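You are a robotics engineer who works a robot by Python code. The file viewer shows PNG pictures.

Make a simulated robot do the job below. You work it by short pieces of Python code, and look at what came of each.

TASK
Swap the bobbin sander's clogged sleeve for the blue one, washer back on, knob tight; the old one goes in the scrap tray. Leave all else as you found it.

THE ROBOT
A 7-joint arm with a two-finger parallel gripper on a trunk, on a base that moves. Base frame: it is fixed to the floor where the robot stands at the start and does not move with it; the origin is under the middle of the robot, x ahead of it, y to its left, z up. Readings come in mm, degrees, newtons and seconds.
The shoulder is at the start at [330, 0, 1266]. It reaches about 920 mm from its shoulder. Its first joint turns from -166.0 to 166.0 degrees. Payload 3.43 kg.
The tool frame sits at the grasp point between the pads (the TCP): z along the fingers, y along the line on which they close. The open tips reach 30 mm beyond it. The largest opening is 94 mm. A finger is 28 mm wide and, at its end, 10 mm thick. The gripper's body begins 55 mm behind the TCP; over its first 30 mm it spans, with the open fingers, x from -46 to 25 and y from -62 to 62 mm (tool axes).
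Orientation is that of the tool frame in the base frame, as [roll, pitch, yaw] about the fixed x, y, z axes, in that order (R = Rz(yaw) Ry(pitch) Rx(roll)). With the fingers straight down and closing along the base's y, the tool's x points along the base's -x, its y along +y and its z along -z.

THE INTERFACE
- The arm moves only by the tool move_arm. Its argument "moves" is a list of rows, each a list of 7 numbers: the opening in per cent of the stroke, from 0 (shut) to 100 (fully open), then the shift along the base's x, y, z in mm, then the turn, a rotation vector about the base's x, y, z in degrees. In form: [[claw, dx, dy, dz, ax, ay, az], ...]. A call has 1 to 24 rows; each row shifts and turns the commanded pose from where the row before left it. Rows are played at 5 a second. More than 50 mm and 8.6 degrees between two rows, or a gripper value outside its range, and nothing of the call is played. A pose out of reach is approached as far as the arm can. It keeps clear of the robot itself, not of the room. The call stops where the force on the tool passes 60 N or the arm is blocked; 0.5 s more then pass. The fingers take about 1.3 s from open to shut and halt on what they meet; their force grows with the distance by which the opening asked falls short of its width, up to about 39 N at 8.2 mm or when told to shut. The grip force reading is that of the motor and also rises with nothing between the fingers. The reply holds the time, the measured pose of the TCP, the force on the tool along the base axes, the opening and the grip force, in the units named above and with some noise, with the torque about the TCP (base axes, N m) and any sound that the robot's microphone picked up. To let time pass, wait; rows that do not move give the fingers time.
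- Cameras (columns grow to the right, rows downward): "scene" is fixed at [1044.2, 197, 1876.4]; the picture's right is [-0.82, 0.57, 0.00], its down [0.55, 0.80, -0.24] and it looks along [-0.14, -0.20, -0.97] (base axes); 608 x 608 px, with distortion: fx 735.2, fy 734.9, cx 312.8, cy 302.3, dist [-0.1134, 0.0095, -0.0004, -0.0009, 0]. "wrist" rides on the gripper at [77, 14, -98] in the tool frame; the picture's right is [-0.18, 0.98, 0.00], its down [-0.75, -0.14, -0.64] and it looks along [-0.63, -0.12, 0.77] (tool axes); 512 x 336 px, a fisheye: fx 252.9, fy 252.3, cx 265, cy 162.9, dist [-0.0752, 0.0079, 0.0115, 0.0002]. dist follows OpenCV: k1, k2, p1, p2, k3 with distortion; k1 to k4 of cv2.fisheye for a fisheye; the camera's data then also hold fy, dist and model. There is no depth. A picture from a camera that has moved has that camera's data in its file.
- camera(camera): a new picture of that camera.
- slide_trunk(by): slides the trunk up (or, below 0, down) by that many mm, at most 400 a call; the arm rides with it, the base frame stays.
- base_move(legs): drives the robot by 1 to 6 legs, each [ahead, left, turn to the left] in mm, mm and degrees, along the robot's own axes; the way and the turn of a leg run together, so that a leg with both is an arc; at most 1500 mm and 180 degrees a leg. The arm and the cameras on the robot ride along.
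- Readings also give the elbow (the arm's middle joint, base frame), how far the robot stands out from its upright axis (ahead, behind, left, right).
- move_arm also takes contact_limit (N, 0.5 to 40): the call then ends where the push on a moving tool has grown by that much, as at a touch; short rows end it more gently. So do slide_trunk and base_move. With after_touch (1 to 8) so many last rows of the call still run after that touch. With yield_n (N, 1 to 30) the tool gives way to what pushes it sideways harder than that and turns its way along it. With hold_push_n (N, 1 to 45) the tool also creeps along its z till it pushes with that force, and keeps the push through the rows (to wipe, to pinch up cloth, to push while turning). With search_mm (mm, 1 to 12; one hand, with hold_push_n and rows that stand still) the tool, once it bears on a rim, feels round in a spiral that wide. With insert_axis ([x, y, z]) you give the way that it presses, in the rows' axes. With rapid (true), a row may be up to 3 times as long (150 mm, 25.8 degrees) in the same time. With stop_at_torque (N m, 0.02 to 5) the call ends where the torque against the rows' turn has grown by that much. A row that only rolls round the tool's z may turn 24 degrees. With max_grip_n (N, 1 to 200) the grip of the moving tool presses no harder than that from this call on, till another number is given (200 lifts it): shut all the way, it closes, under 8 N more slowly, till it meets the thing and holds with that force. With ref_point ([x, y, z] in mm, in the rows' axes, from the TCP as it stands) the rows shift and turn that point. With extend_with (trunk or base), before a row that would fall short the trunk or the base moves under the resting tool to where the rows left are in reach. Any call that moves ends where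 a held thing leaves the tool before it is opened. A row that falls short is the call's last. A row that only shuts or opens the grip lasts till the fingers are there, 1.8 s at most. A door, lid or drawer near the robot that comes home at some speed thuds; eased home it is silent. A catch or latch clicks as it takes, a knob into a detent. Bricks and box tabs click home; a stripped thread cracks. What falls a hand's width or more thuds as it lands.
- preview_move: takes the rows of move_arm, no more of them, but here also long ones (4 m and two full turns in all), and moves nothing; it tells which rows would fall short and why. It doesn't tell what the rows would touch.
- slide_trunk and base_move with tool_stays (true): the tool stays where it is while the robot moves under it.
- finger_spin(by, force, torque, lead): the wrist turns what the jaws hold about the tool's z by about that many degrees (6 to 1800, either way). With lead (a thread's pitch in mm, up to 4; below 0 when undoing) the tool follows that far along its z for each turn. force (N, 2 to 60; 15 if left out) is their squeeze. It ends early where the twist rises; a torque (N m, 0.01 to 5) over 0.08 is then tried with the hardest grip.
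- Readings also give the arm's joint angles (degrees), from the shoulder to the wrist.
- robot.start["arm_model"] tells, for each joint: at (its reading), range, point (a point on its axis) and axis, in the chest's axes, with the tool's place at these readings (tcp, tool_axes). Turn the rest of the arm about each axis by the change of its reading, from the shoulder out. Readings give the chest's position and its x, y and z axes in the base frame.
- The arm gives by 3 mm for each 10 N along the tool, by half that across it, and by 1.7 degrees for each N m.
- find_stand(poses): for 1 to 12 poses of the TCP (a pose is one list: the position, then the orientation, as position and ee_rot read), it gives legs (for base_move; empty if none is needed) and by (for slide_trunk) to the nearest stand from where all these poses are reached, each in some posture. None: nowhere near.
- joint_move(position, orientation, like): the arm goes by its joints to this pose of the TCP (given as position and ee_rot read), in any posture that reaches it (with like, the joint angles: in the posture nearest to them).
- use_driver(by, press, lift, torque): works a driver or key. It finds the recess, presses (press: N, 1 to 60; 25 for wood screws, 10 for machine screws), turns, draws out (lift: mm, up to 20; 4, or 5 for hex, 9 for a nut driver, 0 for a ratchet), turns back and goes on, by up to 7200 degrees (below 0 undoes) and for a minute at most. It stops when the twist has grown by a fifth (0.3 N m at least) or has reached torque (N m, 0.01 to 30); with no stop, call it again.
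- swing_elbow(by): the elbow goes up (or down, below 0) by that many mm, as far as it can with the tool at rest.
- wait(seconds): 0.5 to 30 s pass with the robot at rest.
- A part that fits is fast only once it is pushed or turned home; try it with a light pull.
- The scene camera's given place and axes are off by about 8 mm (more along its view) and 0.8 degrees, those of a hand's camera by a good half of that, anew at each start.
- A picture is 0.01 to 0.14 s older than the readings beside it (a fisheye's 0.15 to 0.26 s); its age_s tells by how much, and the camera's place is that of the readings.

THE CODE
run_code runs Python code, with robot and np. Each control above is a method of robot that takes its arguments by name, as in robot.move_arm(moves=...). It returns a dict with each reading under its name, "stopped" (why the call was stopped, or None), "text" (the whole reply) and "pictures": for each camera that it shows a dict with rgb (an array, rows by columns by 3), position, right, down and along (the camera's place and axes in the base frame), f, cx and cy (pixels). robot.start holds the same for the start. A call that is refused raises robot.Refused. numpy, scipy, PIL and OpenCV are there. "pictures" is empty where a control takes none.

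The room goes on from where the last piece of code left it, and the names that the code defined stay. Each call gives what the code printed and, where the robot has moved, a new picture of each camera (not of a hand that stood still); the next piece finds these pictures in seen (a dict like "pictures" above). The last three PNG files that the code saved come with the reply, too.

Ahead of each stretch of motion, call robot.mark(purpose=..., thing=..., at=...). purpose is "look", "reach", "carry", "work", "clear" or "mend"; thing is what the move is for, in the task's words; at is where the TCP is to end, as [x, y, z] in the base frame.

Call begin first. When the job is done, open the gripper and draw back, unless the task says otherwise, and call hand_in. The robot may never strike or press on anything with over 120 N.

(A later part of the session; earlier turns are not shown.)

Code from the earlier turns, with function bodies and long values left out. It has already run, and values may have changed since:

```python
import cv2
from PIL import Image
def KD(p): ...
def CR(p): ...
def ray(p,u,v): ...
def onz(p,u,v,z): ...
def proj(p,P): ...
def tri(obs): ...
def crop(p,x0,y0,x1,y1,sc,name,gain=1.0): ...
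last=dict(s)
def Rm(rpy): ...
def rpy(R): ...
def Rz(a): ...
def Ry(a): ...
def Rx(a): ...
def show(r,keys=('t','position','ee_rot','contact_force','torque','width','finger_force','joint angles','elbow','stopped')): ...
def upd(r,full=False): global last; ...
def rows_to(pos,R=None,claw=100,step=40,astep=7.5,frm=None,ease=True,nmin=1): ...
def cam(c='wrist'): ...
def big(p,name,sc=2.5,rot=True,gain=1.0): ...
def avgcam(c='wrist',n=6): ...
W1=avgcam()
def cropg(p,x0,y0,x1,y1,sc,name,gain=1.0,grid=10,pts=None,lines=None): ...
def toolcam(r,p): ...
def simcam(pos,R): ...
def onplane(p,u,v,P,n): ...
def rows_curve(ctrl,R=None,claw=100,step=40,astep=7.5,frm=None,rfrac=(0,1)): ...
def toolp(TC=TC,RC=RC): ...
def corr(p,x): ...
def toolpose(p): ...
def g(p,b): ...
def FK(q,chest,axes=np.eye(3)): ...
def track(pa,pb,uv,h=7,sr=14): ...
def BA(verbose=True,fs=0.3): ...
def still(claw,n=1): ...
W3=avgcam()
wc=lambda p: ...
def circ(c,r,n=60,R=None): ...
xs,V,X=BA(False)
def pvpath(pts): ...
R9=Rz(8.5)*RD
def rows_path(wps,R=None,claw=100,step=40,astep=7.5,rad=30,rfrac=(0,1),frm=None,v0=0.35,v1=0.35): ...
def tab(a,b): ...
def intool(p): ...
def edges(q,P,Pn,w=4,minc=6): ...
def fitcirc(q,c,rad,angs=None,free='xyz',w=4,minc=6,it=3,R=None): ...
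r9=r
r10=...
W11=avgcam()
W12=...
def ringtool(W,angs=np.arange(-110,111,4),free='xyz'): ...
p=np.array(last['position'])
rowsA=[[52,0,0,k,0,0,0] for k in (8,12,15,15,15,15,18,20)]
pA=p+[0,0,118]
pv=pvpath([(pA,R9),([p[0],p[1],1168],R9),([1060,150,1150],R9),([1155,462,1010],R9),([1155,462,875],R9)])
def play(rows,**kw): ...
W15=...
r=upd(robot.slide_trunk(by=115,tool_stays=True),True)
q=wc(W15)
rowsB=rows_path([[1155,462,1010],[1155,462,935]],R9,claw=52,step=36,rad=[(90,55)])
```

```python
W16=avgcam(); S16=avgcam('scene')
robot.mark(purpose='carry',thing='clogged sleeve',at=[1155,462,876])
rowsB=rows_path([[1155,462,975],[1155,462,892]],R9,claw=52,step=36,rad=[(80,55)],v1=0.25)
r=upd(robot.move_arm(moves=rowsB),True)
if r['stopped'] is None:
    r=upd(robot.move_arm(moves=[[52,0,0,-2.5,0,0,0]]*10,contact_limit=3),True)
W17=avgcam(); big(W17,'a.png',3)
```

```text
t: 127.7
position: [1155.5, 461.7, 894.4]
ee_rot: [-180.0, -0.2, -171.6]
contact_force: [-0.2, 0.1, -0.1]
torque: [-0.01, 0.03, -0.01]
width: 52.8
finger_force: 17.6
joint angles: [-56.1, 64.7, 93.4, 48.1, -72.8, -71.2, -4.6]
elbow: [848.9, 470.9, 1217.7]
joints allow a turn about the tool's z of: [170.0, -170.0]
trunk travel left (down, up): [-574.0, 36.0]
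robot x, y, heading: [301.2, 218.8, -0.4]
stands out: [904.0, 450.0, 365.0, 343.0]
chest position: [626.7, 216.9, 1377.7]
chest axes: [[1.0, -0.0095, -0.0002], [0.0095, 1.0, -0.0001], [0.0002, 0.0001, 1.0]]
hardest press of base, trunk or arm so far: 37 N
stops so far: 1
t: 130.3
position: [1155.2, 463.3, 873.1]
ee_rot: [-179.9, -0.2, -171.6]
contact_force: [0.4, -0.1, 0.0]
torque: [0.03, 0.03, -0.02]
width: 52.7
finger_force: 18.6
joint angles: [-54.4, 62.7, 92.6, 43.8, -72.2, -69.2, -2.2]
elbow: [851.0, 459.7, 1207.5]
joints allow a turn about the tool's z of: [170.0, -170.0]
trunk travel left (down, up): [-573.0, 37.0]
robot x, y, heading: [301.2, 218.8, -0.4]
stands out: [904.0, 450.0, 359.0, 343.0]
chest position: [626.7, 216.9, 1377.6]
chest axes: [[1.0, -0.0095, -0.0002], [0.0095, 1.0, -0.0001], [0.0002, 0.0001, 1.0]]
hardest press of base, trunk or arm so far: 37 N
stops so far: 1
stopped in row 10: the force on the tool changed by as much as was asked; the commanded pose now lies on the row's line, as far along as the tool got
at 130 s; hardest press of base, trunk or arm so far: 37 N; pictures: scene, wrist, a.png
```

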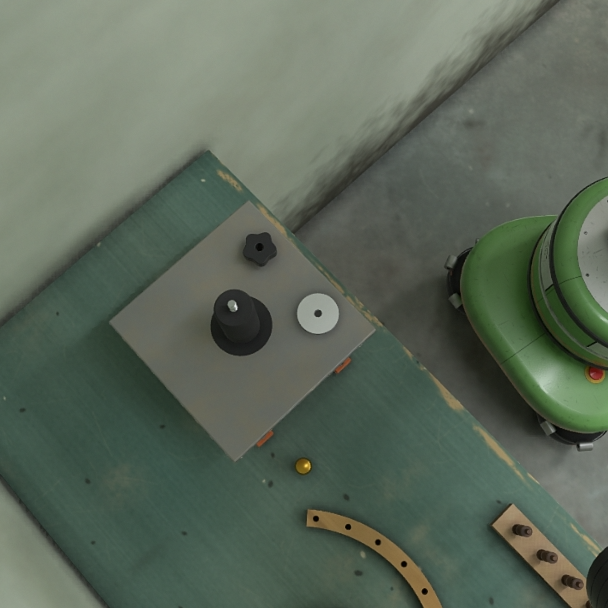

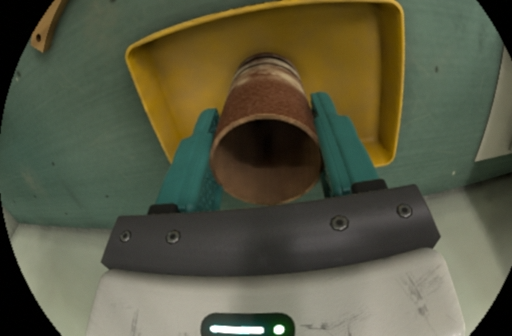

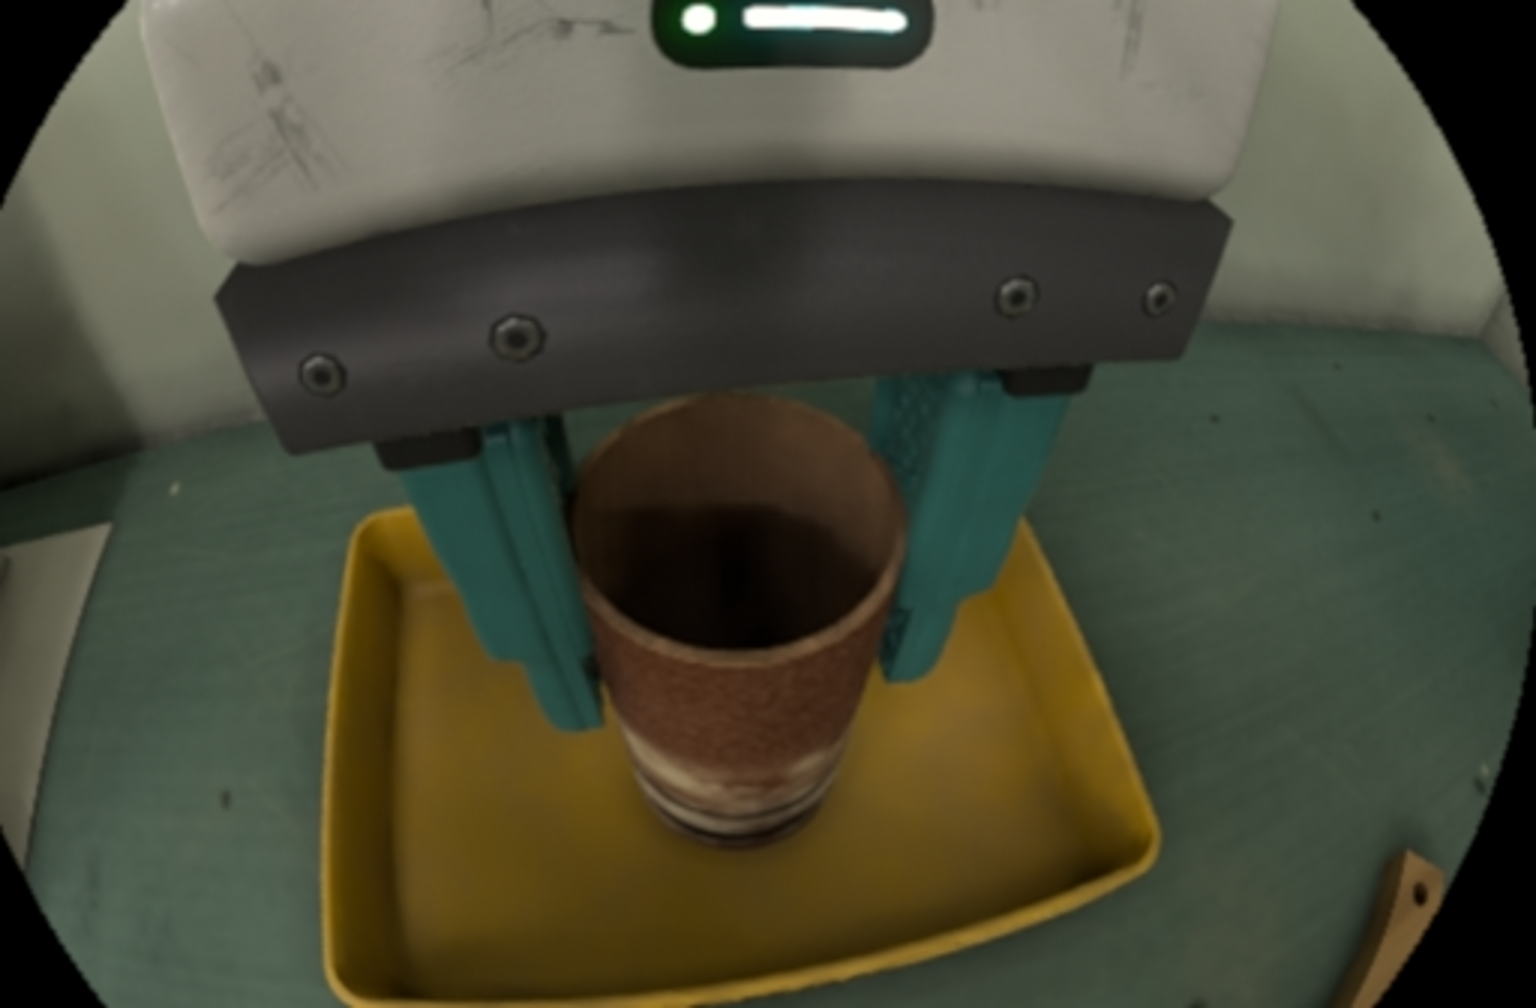

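```python
print('board',onz(V['W1'],376,45,781),onz(V['W1'],365,73.5,781)); BL=onz(V['W1'],375,36.5,881); print(BL)
robot.mark(purpose='clear',thing='clogged sleeve',at=[1155,463,950])
r=upd(robot.move_arm(moves=still(88,1)))
robot.mark(purpose='reach',thing='blue sleeve',at=[float(BL[0]),float(BL[1]),871])
p=np.array(last['position'])
rows=rows_path([[p[0],p[1],965],[BL[0],BL[1],965],[BL[0],BL[1],928]],R9,claw=88,step=36,rad=[(35,45),(50,28)],v1=0.25)
pv=robot.preview_move(moves=rows)['text']; print(pv)
if 'every row' in pv:
    r=upd(robot.move_arm(moves=rows+still(88,2)),True)
    W18=avgcam(); r18=r; big(W18,'a.png',3)
```

```text
board [1057.7  713.3  781. ] [1244.5  740.6  781. ]
[903.4 609.3 881. ]
{'t': 131.3, 'position': [1155.4, 463.4, 872.7], 'ee_rot': [-179.9, -0.2, -171.6], 'contact_force': [-0.4, 0.0, -0.7], 'torque': [-0.03, -0.01, -0.01], 'width': 82.7, 'finger_force': 0.1, 'joint angles': [-54.3, 62.7, 92.5, 43.6, -72.2, -69.1, -2.1], 'elbow': [850.1, 458.8, 1209.8], 'stopped': None}
every row is in reach
t: 134.5
position: [902.1, 609.4, 927.4]
ee_rot: [179.9, 0.1, -171.6]
contact_force: [-0.2, -0.1, 0.1]
mean force: [-0.16, 0.11, -0.13]
torque: [-0.04, -0.01, 0.0]
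width: 82.7
finger_force: 0.2
joint angles: [-102.5, 69.0, 104.4, 81.9, -70.5, -73.6, 6.2]
elbow: [589.6, 559.4, 1237.1]
joints allow a turn about the tool's z of: [170.0, -210.0]
trunk travel left (down, up): [-573.0, 37.0]
robot x, y, heading: [301.2, 218.8, -0.4]
stands out: [649.0, 450.0, 504.0, 343.0]
chest position: [626.5, 217.0, 1377.2]
chest axes: [[1.0, -0.0094, -0.0001], [0.0094, 1.0, -0.0002], [0.0001, 0.0002, 1.0]]
hardest press of base, trunk or arm so far: 37 N
stops so far: 1
at 135 s; hardest press of base, trunk or arm so far: 37 N; pictures: scene, wrist, a.png
```

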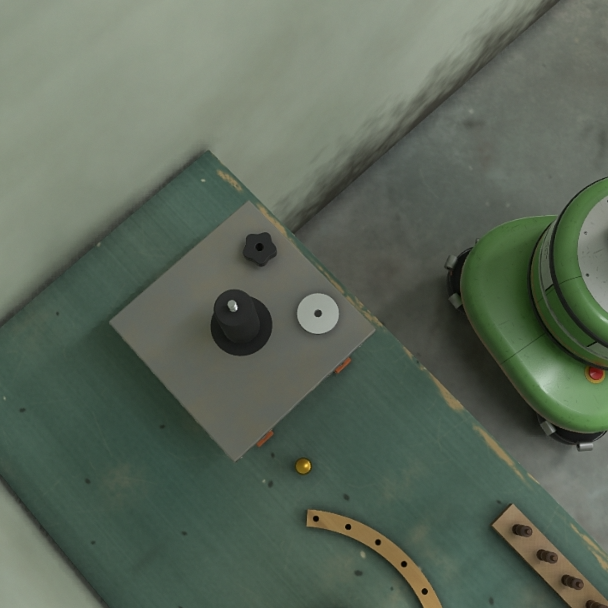

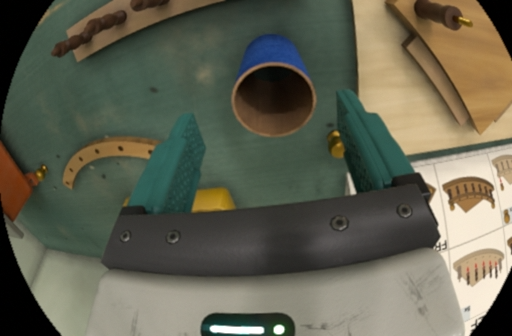

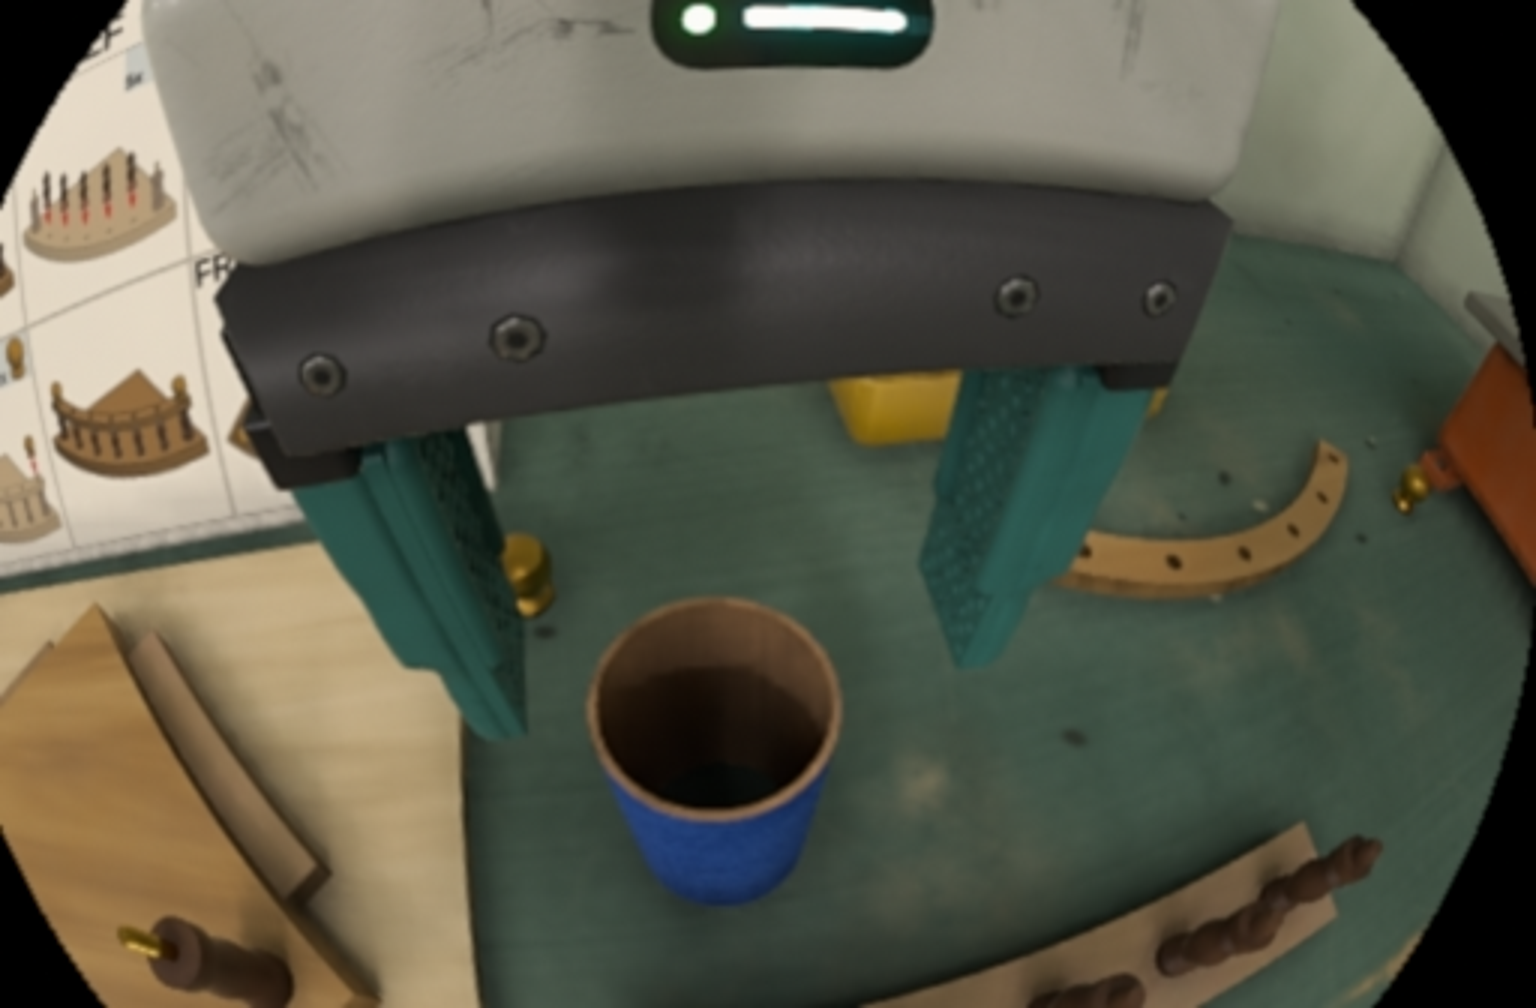

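```python
q=intool(W18); c0=onz(q,273.7,100,47); print(c0)
f=fitcirc(q,c0,26.8,free='xyz',w=3); print(f[:3])
fi=fitcirc(q,f[0][:3],24.8,angs=np.r_[-100:101:4],free='xyz',w=1.5); print(fi[:3])
c=np.array(f[0][:3])
fb=fitcirc(q,c+[0,0,100],26.8,angs=np.r_[-70:71:4],free='xy',w=3); print(fb[:3])
cropg(W18,215,20,335,150,8,'a.png',1.7,pts=proj(q,np.r_[circ(c,26.8),circ(c+[0,0,100],26.8)]))
```

```text
[ 4.   5.4 47. ]
([3.38, 5.26, 45.81, 26.8], 0.094, 82)
([2.59, 5.07, 47.37, 24.8], 0.117, 51)
([2.75, 5.21, 145.81, 26.8], 0.066, 36)
at 135 s; hardest press of base, trunk or arm so far: 37 N; pictures: a.png
```

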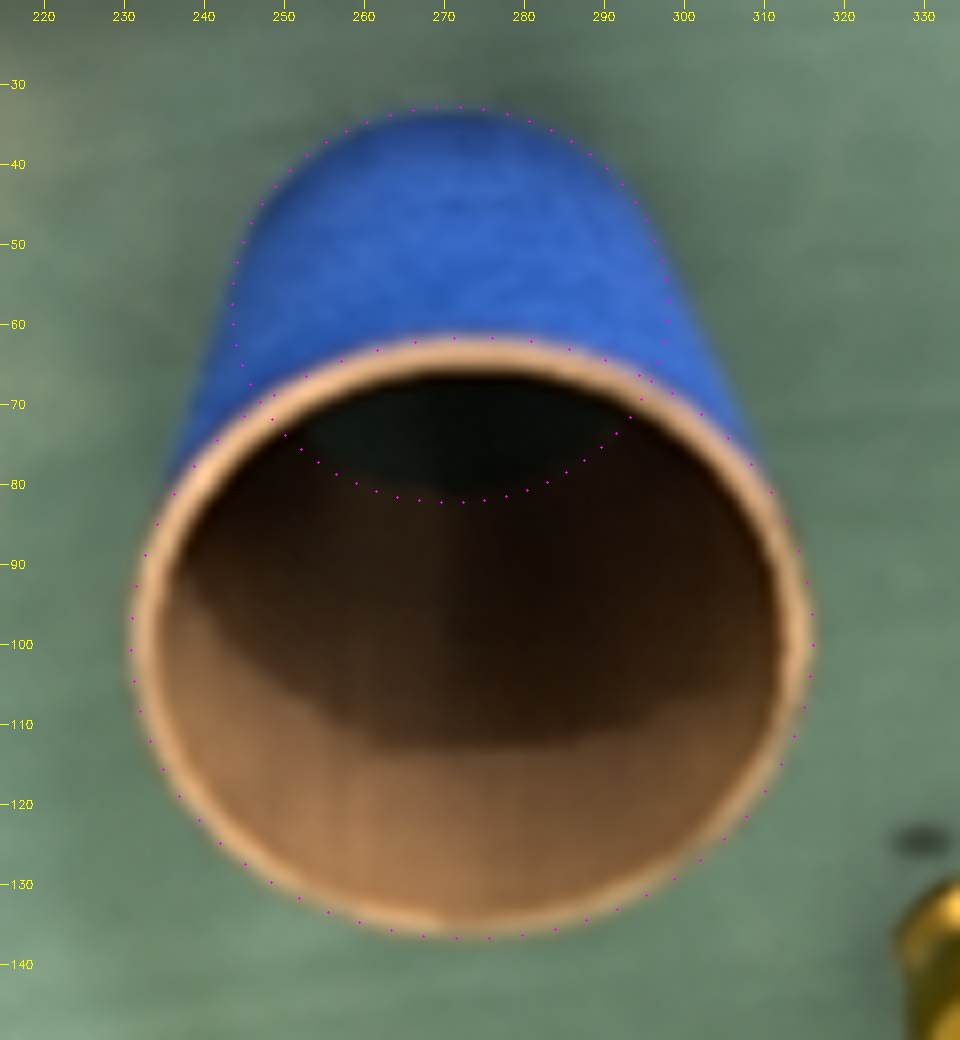

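```python
p=np.array(last['position']); g=p+Rm(last['ee_rot']).apply([3.1,5.2,56])
robot.mark(purpose='reach',thing='blue sleeve',at=[float(a) for a in g])
rows=rows_curve([[g[0],g[1],p[2]-15],g],None,claw=82,step=16)
r=upd(robot.move_arm(moves=rows+still(52,2)))
W19=avgcam(); q=intool(W19)
def sleevefit(W):
    q=intool(W)
    f=fitcirc(q,[0,0,-9.5],26.8,angs=np.r_[-60:61:3,135:226:3],free='xyz',w=3.0)
    f2=fitcirc(q,[0,0,-9.5],26.8,angs=np.r_[130:231:3],free='xy',w=4.0)
    fi=fitcirc(q,[0,0,-9.5],24.8,angs=np.r_[-80:81:3],free='xy',w=2.5)
    fb=fitcirc(q,[0,0,90.5],26.8,angs=np.r_[-65:66:3],free='xy',w=3)
    print('top',f[:3],'far',f2[:3],'inner',fi[:3],'bottom',fb[:3]); return f,fb
sleevefit(W19)
if 50<r['width']<56:
    robot.mark(purpose='carry',thing='blue sleeve',at=[1003,-30.6,1004])
    r=upd(robot.slide_trunk(by=32))
    p=np.array(last['position'])
    rowsC=rows_path([[p[0]+5,p[1]-5,1010],[990,150,1045],[1003,65,1146],[1003,-30.6,1146]],R9,claw=52,step=36,rad=[(70,70),(60,40),(35,30)],v1=0.25)
    print(len(rowsC),robot.preview_move(moves=rowsC[:24])['text'])
```

```text
{'t': 137.0, 'position': [898.0, 612.3, 872.7], 'ee_rot': [179.9, 0.0, -171.5], 'contact_force': [0.3, 0.4, -0.6], 'torque': [0.01, 0.0, 0.04], 'width': 52.4, 'finger_force': 16.3, 'joint angles': [-101.3, 64.0, 105.7, 74.6, -67.6, -69.4, 10.1], 'elbow': [601.3, 547.0, 1206.3], 'stopped': None}
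top ([-0.37, 0.16, -10.63, 26.8], 0.356, 47) far ([3.39, 0.36, -9.5, 26.8], 0.287, 28) inner ([1.08, 0.3, -9.5, 24.8], 0.335, 50) bottom ([-0.15, -0.23, 90.5, 26.8], 0.131, 44)
{'t': 137.8, 'position': [898.8, 612.3, 903.8], 'ee_rot': [-180.0, 0.0, -171.5], 'contact_force': [0.4, 0.2, -0.3], 'torque': [0.01, 0.0, -0.02], 'width': 52.4, 'finger_force': 16.2, 'joint angles': [-101.1, 64.4, 106.4, 74.4, -68.2, -68.7, 9.9], 'elbow': [603.3, 546.4, 1241.9], 'stopped': None}
24 every row is in reach
at 138 s; hardest press of base, trunk or arm so far: 37 N; pictures: scene, wrist
```

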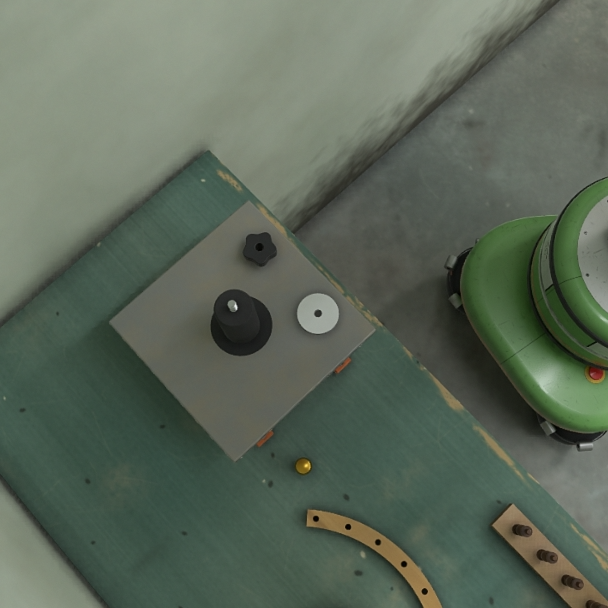

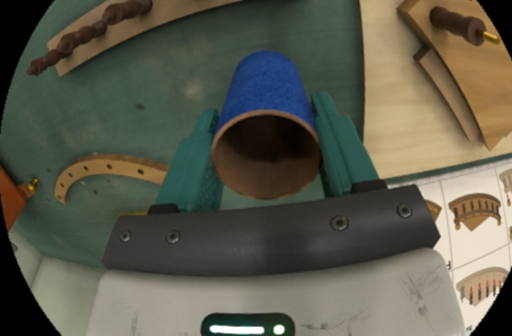

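```python
r=upd(robot.move_arm(moves=rowsC),True)
if r['stopped'] is None:
    r=upd(robot.move_arm(moves=[[52,0,0,-k,0,0,0] for k in (8,12,8,4)]+still(52,2)))
    W20=avgcam(); r20=r; print(toolpose(W20)[0],rpy(toolpose(W20)[1]))
    f,fb=sleevefit(W20); print('ring',ringtool(W20),ringtool(W20,free='xy'))
    cropg(W20,190,0,350,210,6,'a.png',1.7)
```

```text
t: 143.0
position: [1001.8, -29.8, 1146.4]
ee_rot: [-180.0, 0.2, -171.5]
contact_force: [0.3, 0.4, -1.6]
torque: [-0.01, -0.01, 0.01]
width: 52.4
finger_force: 16.0
joint angles: [-19.7, 74.6, 84.9, 102.0, -75.5, -97.8, -89.5]
elbow: [978.3, 297.2, 1313.2]
joints allow a turn about the tool's z of: [260.0, -90.0]
trunk travel left (down, up): [-605.0, 5.0]
robot x, y, heading: [301.2, 218.8, -0.4]
stands out: [812.0, 450.0, 344.0, 344.0]
chest position: [626.8, 216.0, 1409.5]
chest axes: [[1.0, -0.0095, -0.0002], [0.0095, 1.0, 0.0], [0.0002, 0.0, 1.0]]
hardest press of base, trunk or arm so far: 37 N
stops so far: 1
{'t': 144.3, 'position': [1001.9, -30.3, 1114.4], 'ee_rot': [-179.8, 0.3, -171.6], 'contact_force': [0.0, -0.5, -0.7], 'torque': [0.01, 0.03, -0.01], 'width': 52.4, 'finger_force': 16.0, 'joint angles': [-20.2, 71.9, 87.2, 101.1, -72.3, -95.8, -88.5], 'elbow': [974.0, 298.3, 1297.9], 'stopped': None}
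[1003.2  -29.  1113.4] [-179.84624102776382, 0.29055704856045056, -171.61945860404688]
top ([-0.51, 0.07, -10.5, 26.8], 0.336, 51) far ([3.17, 0.66, -9.5, 26.8], 0.151, 24) inner ([1.07, 0.24, -9.5, 24.8], 0.307, 50) bottom ([0.1, -0.27, 90.5, 26.8], 0.124, 44)
ring ([-0.69, -1.94, 199.52, 41.3], 0.062, 56) ([-0.72, -1.94, 199.63, 41.3], 0.06, 56)
at 144 s; hardest press of base, trunk or arm so far: 37 N; pictures: scene, wrist, a.png
```

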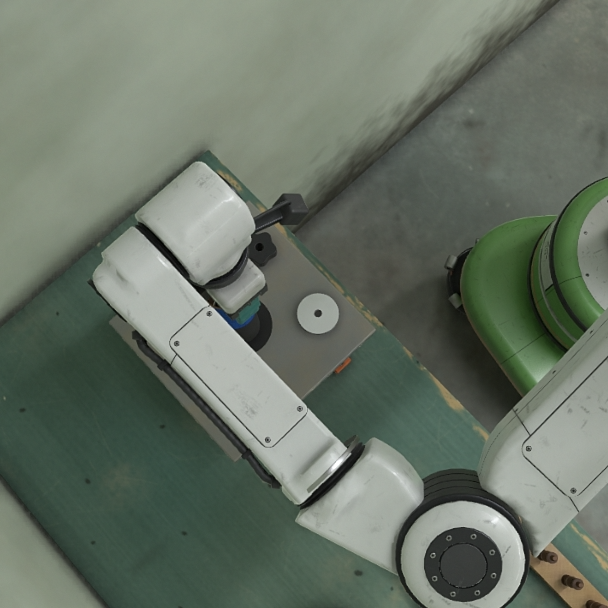

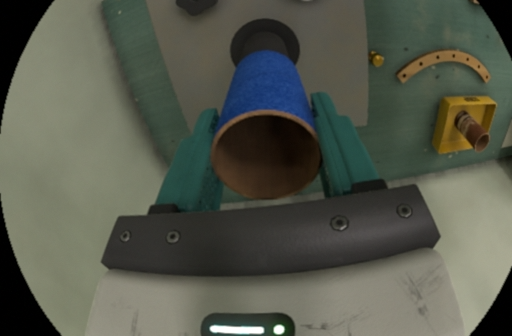

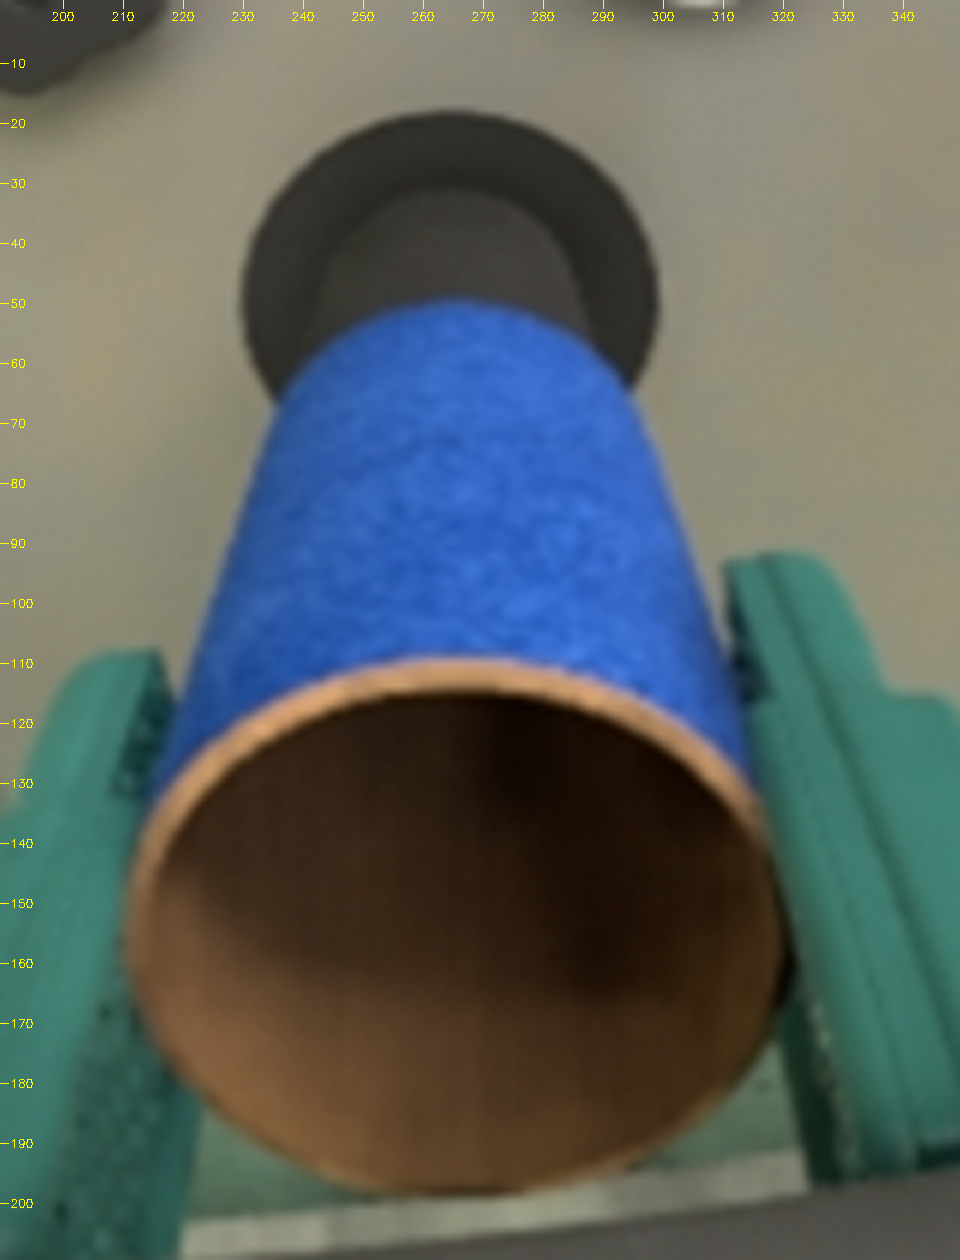

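```python
d=R9.apply([-0.4,-1.6,0])
robot.mark(purpose='work',thing='blue sleeve',at=[1002.5,-31.8,1004])
rows=[[52,float(d[0]),float(d[1]),-3,0,0,0]]+[[52,0,0,-3,0,0,0]]*4+[[52,0,0,-10,0,0,0]]*9+[[52,0,0,-2,0,0,0]]*6
r=upd(robot.move_arm(moves=rows,contact_limit=6),True)
W21=avgcam(); r21=r; print(toolpose(W21)[0],rpy(toolpose(W21)[1]))
f,fb=sleevefit(W21); print('ring',ringtool(W21))
cropg(W21,190,20,350,220,6,'a.png',1.7)
```

```text
t: 150.0
position: [1002.3, -30.3, 1009.1]
ee_rot: [-179.9, 0.1, -171.7]
contact_force: [-1.3, -0.8, 1.3]
torque: [0.06, 0.1, 0.01]
width: 52.4
finger_force: 16.3
joint angles: [-20.5, 64.3, 95.2, 94.1, -63.8, -87.1, -84.4]
elbow: [950.9, 295.1, 1246.9]
joints allow a turn about the tool's z of: [260.0, -110.0]
trunk travel left (down, up): [-606.0, 4.0]
robot x, y, heading: [301.2, 218.8, -0.4]
stands out: [814.0, 450.0, 344.0, 343.0]
chest position: [626.7, 216.0, 1409.4]
chest axes: [[1.0, -0.0095, -0.0002], [0.0095, 1.0, 0.0], [0.0002, 0.0, 1.0]]
hardest press of base, trunk or arm so far: 37 N
stops so far: 1
stopped in row 17: the force on the tool changed by as much as was asked; the commanded pose now lies on the row's line, as far along as the tool got
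[1004.9  -30.  1006.7] [179.97752121209368, 0.16110559537618127, -171.60197901374343]
top ([-0.3, 0.23, -10.8, 26.8], 0.294, 45) far ([-1.93, -2.07, -9.5, 26.8], 0.536, 16) inner ([1.07, 0.15, -9.5, 24.8], 0.286, 45) bottom ([0.04, -0.15, 90.5, 26.8], 0.123, 44)
ring ([-0.46, -0.2, 92.71, 41.3], 0.072, 56)
at 150 s; hardest press of base, trunk or arm so far: 37 N; pictures: scene, wrist, a.png
```

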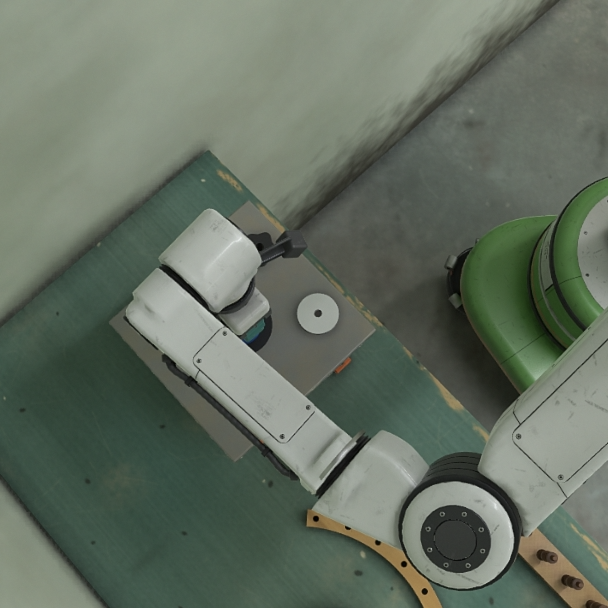

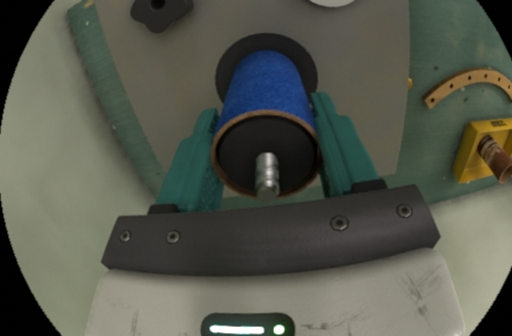

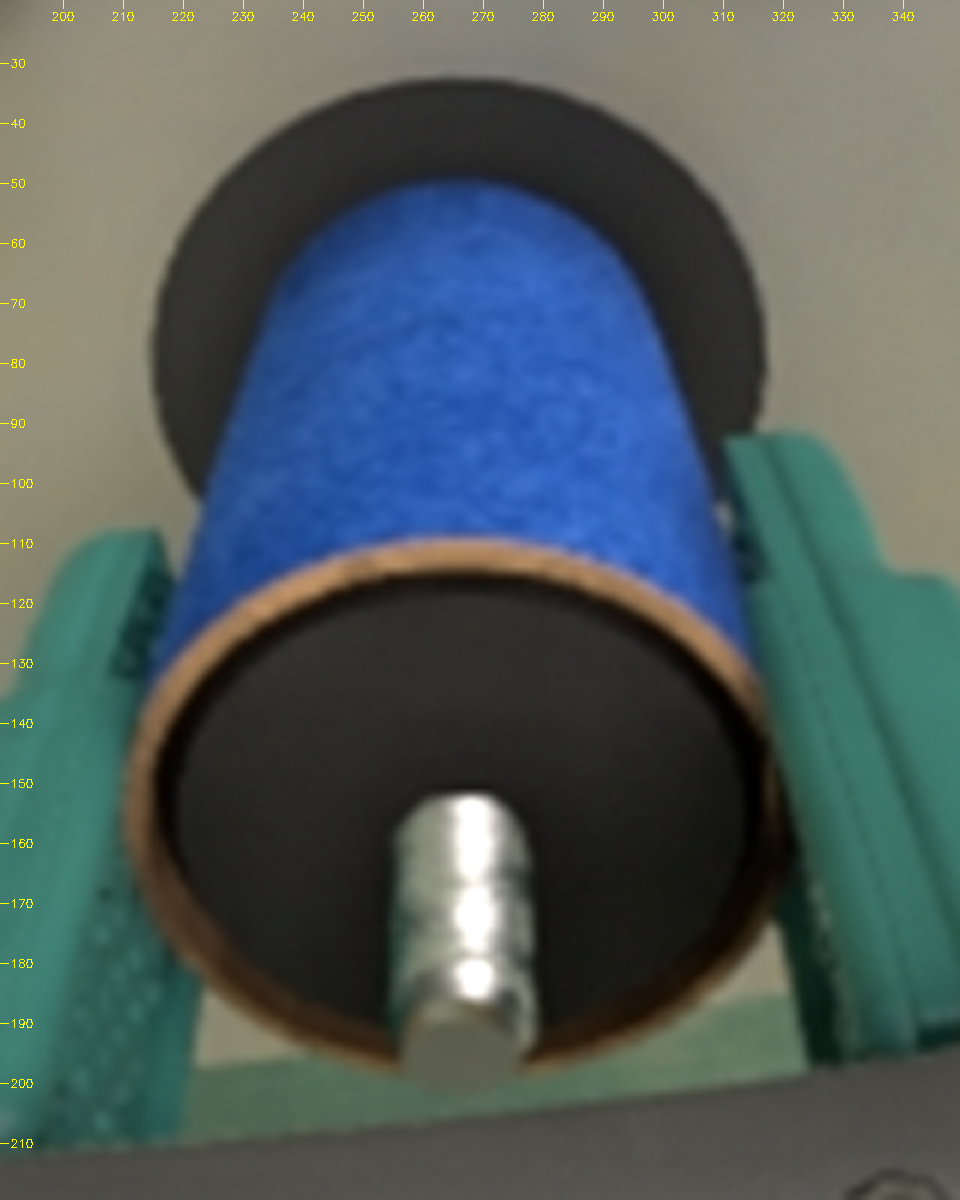

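```python
def rect(W,y,gain=2.2):
    q=intool(W); xx,zz=np.meshgrid(np.arange(-22,22,0.1),np.arange(-25,40,0.1))
    uv=proj(q,np.c_[xx.ravel(),np.full(xx.size,y),zz.ravel()]).astype(np.float32)
    im=cv2.remap(W['rgb'].astype(np.float32),uv[:,0].reshape(xx.shape),uv[:,1].reshape(xx.shape),cv2.INTER_CUBIC)
    im=np.clip(im*gain,0,255).astype(np.uint8)
    for z in range(-20,40,10): cv2.line(im,(0,int((z+25)*10)),(15,int((z+25)*10)),(255,0,0),1); cv2.putText(im,str(z),(17,int((z+25)*10)+4),0,0.4,(255,0,0),1)
    return im
Image.fromarray(np.vstack([np.hstack([rect(W3,-47.1),rect(W3,47.1),rect(W18,-41.35)]),np.hstack([rect(W1,-47.1),rect(W1,47.1),rect(W12,38.5)])])).save('a.png')
cropg(W11,235,85,295,145,16,'b.png',1.6)
q=intool(W12); print('stud top',onplane(q,265.5,200.5,[0.3,0,0],np.array([1.,0,0])))
print(r9['text']); print(r10['text'])
```

```text
stud top [  0.3  -0.4 -31.2]
t: 105.0
position: [1002.7, -30.6, 1047.6]
ee_rot: [180.0, 0.0, -171.5]
contact_force: [-0.6, 0.0, 0.9]
mean force: [-0.41, -0.2, 1.14]
torque: [-0.02, 0.01, 0.01]
width: 55.2
finger_force: 18.6
joint angles: [-19.0, 82.8, 85.0, 101.8, -83.9, -96.3, -91.2]
elbow: [990.2, 296.6, 1220.9]
joints allow a turn about the tool's z of: [260.0, -80.0]
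trunk travel left (down, up): [-460.0, 150.0]
robot x, y, heading: [301.2, 218.8, -0.4]
stands out: [814.0, 450.0, 344.0, 343.0]
chest position: [626.3, 215.5, 1263.4]
chest axes: [[1.0, -0.0095, -0.0002], [0.0095, 1.0, 0.0], [0.0002, 0.0, 1.0]]
t: 106.4
position: [1000.8, -31.1, 1081.0]
ee_rot: [-179.9, 0.1, -171.4]
contact_force: [0.4, -0.3, 0.4]
torque: [-0.03, 0.04, 0.0]
width: 55.1
finger_force: 19.2
joint angles: [-18.7, 85.8, 82.6, 102.1, -87.3, -98.0, -92.0]
elbow: [990.8, 294.5, 1242.6]
joints allow a turn about the tool's z of: [260.0, -80.0]
trunk travel left (down, up): [-460.0, 150.0]
robot x, y, heading: [301.2, 218.8, -0.4]
stands out: [812.0, 450.0, 344.0, 343.0]
chest position: [627.7, 216.0, 1263.9]
chest axes: [[1.0, -0.0095, -0.0002], [0.0095, 1.0, 0.0], [0.0002, 0.0, 1.0]]
at 150 s; hardest press of base, trunk or arm so far: 37 N; pictures: a.png, b.png
```

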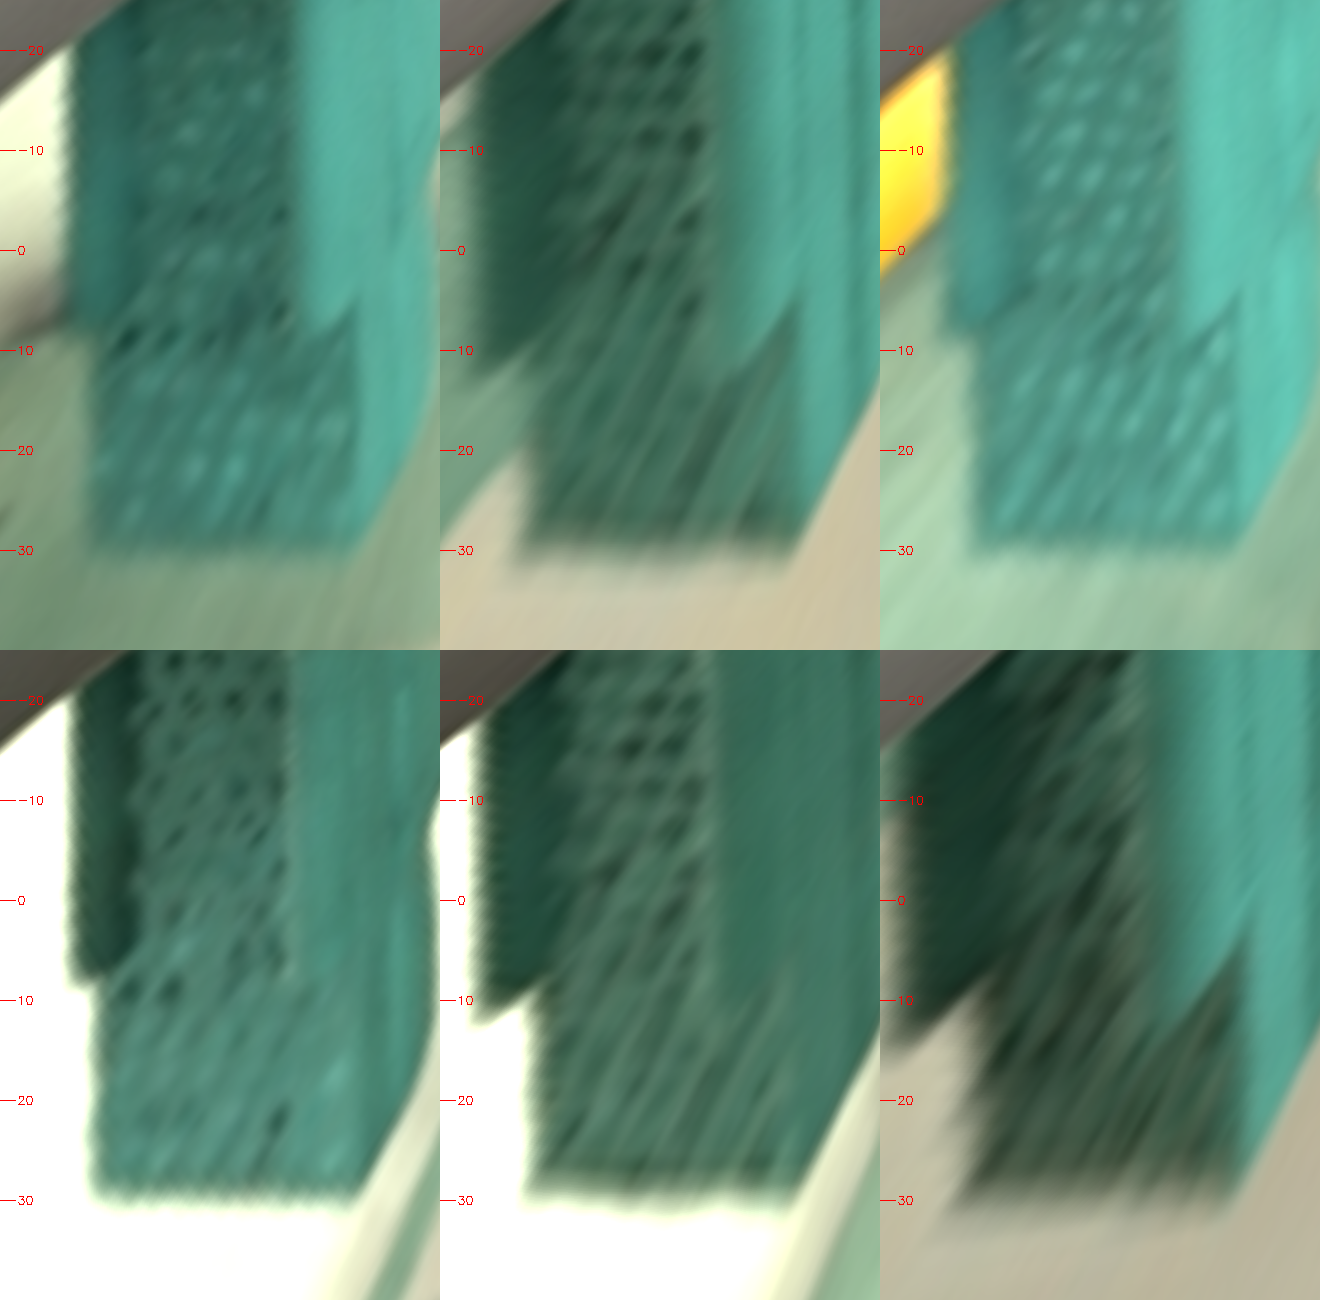

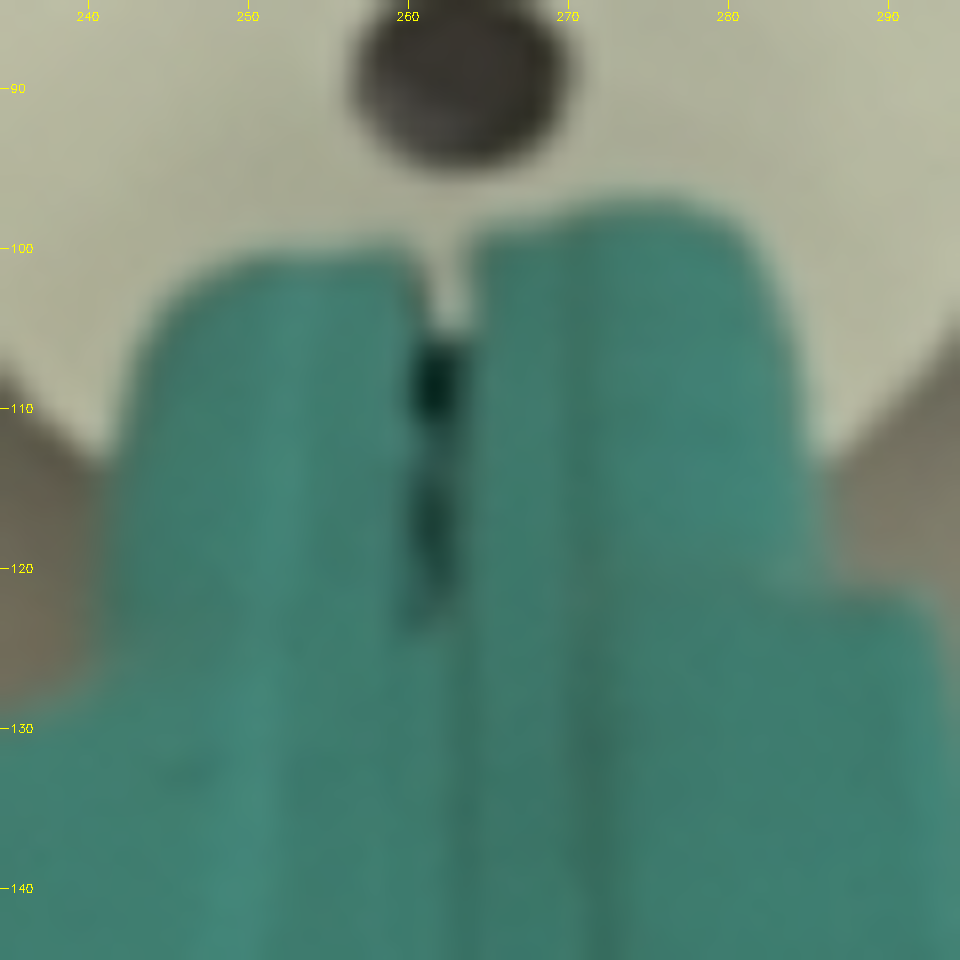

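```python
robot.mark(purpose='clear',thing='blue sleeve',at=[1002.3,-30.3,1088])
r=upd(robot.move_arm(moves=still(78,1)))
robot.mark(purpose='reach',thing='washer',at=[908.5,16.5,945])
p=np.array(last['position'])
rows=rows_path([[p[0],p[1],1092],[908.3,16.3,1092],[908.3,16.3,962]],R9,claw=78,step=32,rad=[(22,35),(28,50)],v1=0.25)
r=upd(robot.move_arm(moves=rows+still(78,2)),True)
W22=avgcam(); r22=r; print(toolpose(W22)[0],rpy(toolpose(W22)[1]))
q=intool(W22)
f=fitcirc(q,[0,0,39.5],27.5,free='xyz',w=5); print(f[:3])
print(fitcirc(q,f[0][:3],5.2,free='xyr',w=2)[:3])
cropg(W22,200,40,340,170,7,'a.png',1.4,pts=proj(q,np.r_[circ(f[0][:3],27.5),circ(np.array(f[0][:3])+[0,0,8],27.5)]))
```

```text
{'t': 150.8, 'position': [1002.7, -30.1, 1008.6], 'ee_rot': [-179.9, 0.1, -171.7], 'contact_force': [-0.4, -0.3, -0.4], 'torque': [0.03, -0.02, 0.03], 'width': 73.8, 'finger_force': 0.1, 'joint angles': [-20.5, 64.3, 95.2, 94.0, -63.8, -87.0, -84.3], 'elbow': [951.1, 295.1, 1248.3], 'stopped': None}
t: 153.6
position: [908.7, 12.7, 962.1]
ee_rot: [179.8, 0.2, -171.3]
contact_force: [-0.5, -0.4, -0.1]
mean force: [-0.1, -0.22, -0.37]
torque: [-0.02, -0.02, 0.01]
width: 73.8
finger_force: 0.0
joint angles: [-30.7, 59.4, 107.1, 109.7, -55.3, -86.3, -94.2]
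elbow: [917.3, 343.5, 1210.3]
joints allow a turn about the tool's z of: [290.0, -110.0]
trunk travel left (down, up): [-606.0, 4.0]
robot x, y, heading: [301.2, 218.8, -0.4]
stands out: [728.0, 450.0, 344.0, 343.0]
chest position: [627.1, 215.4, 1408.3]
chest axes: [[1.0, -0.0095, -0.0002], [0.0095, 1.0, 0.0], [0.0002, 0.0, 1.0]]
hardest press of base, trunk or arm so far: 37 N
stops so far: 1
[909.4  14.5 960.6] [179.9695229080002, 0.14690837068098045, -171.3497672308474]
([-0.09, 0.75, 40.2, 27.5], 0.069, 87)
([-0.14, 0.65, 40.2, 5.15], 0.076, 90)
at 154 s; hardest press of base, trunk or arm so far: 37 N; pictures: scene, wrist, a.png
```

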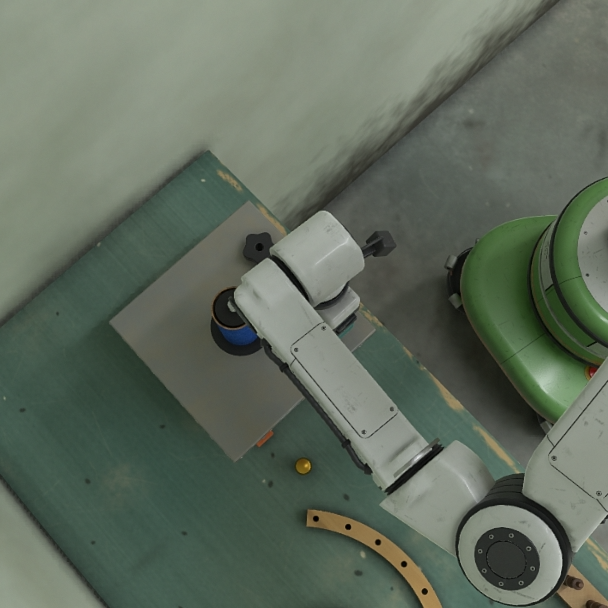

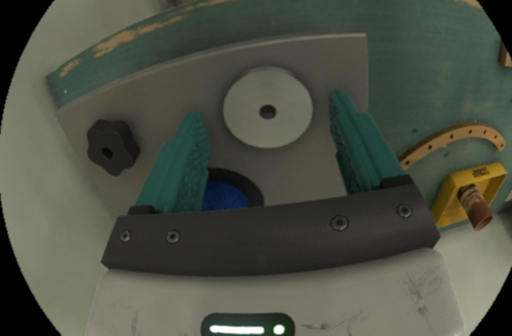

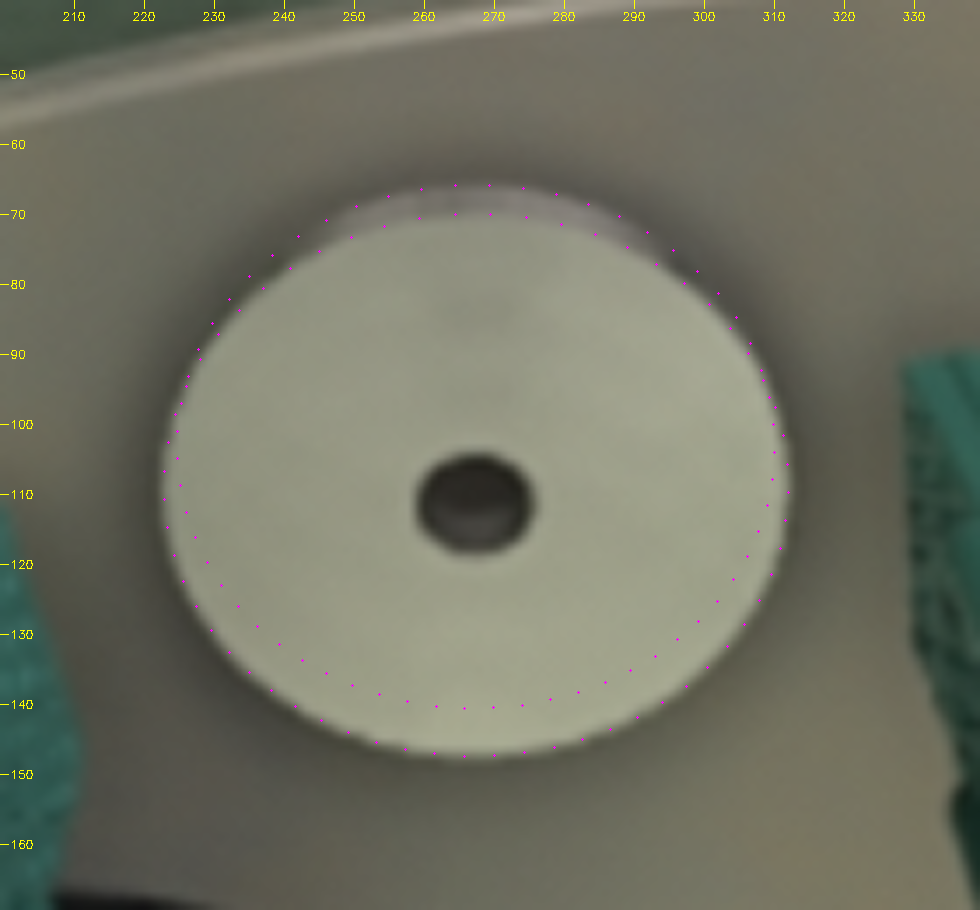

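```python
d=R9.apply([0,0.7,0])
rows=[[70,float(d[0]),float(d[1]),-5,0,0,0],[70,0,0,-5,0,0,0],[70,0,0,-4,0,0,0]]+[[70,0,0,-1.2,0,0,0]]*7
r=upd(robot.move_arm(moves=rows,contact_limit=2.5))
def washfit(W):
    f=fitcirc(intool(W),[0,0,22.3],27.5,angs=np.r_[-50:51:3,130:231:3],free='xyz'); h=fitcirc(intool(W),f[0][:3],5.15,free='xy',w=2); print('washer',f[:3],'hole',h[:3]); return np.array(f[0][:3])
r=upd(robot.move_arm(moves=still(52,2)))
W23=avgcam(); washfit(W23); print(toolpose(W23)[0])
if 52<r['width']<57:
    robot.mark(purpose='carry',thing='washer',at=[1003,-30.6,1045])
    r=upd(robot.move_arm(moves=[[52,0,0,k,0,0,0] for k in (1.5,3,4,3)]+still(52,2)),True)
    W24=avgcam(); washfit(W24); cropg(W24,180,40,350,190,6,'a.png',1.4)
```

```text
{'t': 155.7, 'position': [910.2, 14.1, 946.2], 'ee_rot': [179.9, 0.1, -171.3], 'contact_force': [-0.7, 0.5, 1.1], 'torque': [-0.08, -0.02, -0.01], 'width': 65.6, 'finger_force': 0.2, 'joint angles': [-31.1, 58.0, 108.4, 107.8, -53.8, -84.7, -93.1], 'elbow': [909.5, 340.8, 1201.3], 'stopped': "stopped in row 8: the force on the tool changed by as much as was asked; the commanded pose now lies on the row's line, as far along as the tool got"}
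{'t': 157.1, 'position': [910.0, 14.6, 946.2], 'ee_rot': [179.9, 0.1, -171.3], 'contact_force': [0.4, 0.0, 0.8], 'torque': [-0.02, -0.04, 0.0], 'width': 54.7, 'finger_force': 23.4, 'joint angles': [-31.2, 58.0, 108.5, 107.9, -53.8, -84.6, -93.1], 'elbow': [910.3, 345.3, 1202.7], 'stopped': None}
washer ([0.34, -0.01, 22.5, 27.5], 0.096, 63) hole ([0.31, -0.05, 22.5, 5.15], 0.069, 90)
[909.7  15.7 943.6]
t: 158.4
position: [909.8, 14.9, 957.0]
ee_rot: [179.9, 0.1, -171.3]
contact_force: [-0.1, 0.0, -0.7]
mean force: [0.35, 0.12, -0.44]
torque: [-0.02, -0.02, -0.01]
width: 54.7
finger_force: 23.1
joint angles: [-31.2, 58.6, 107.5, 109.2, -54.6, -85.9, -93.5]
elbow: [914.2, 343.4, 1208.2]
joints allow a turn about the tool's z of: [290.0, -120.0]
trunk travel left (down, up): [-605.0, 5.0]
robot x, y, heading: [301.2, 218.8, -0.4]
stands out: [725.0, 450.0, 344.0, 343.0]
chest position: [627.1, 215.3, 1408.3]
chest axes: [[1.0, -0.0095, -0.0002], [0.0095, 1.0, 0.0], [0.0002, 0.0, 1.0]]
hardest press of base, trunk or arm so far: 37 N
stops so far: 1
washer ([0.3, -0.09, 22.56, 27.5], 0.079, 63) hole ([0.25, -0.07, 22.56, 5.15], 0.072, 90)
at 158 s; hardest press of base, trunk or arm so far: 37 N; pictures: scene, wrist, a.png
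```

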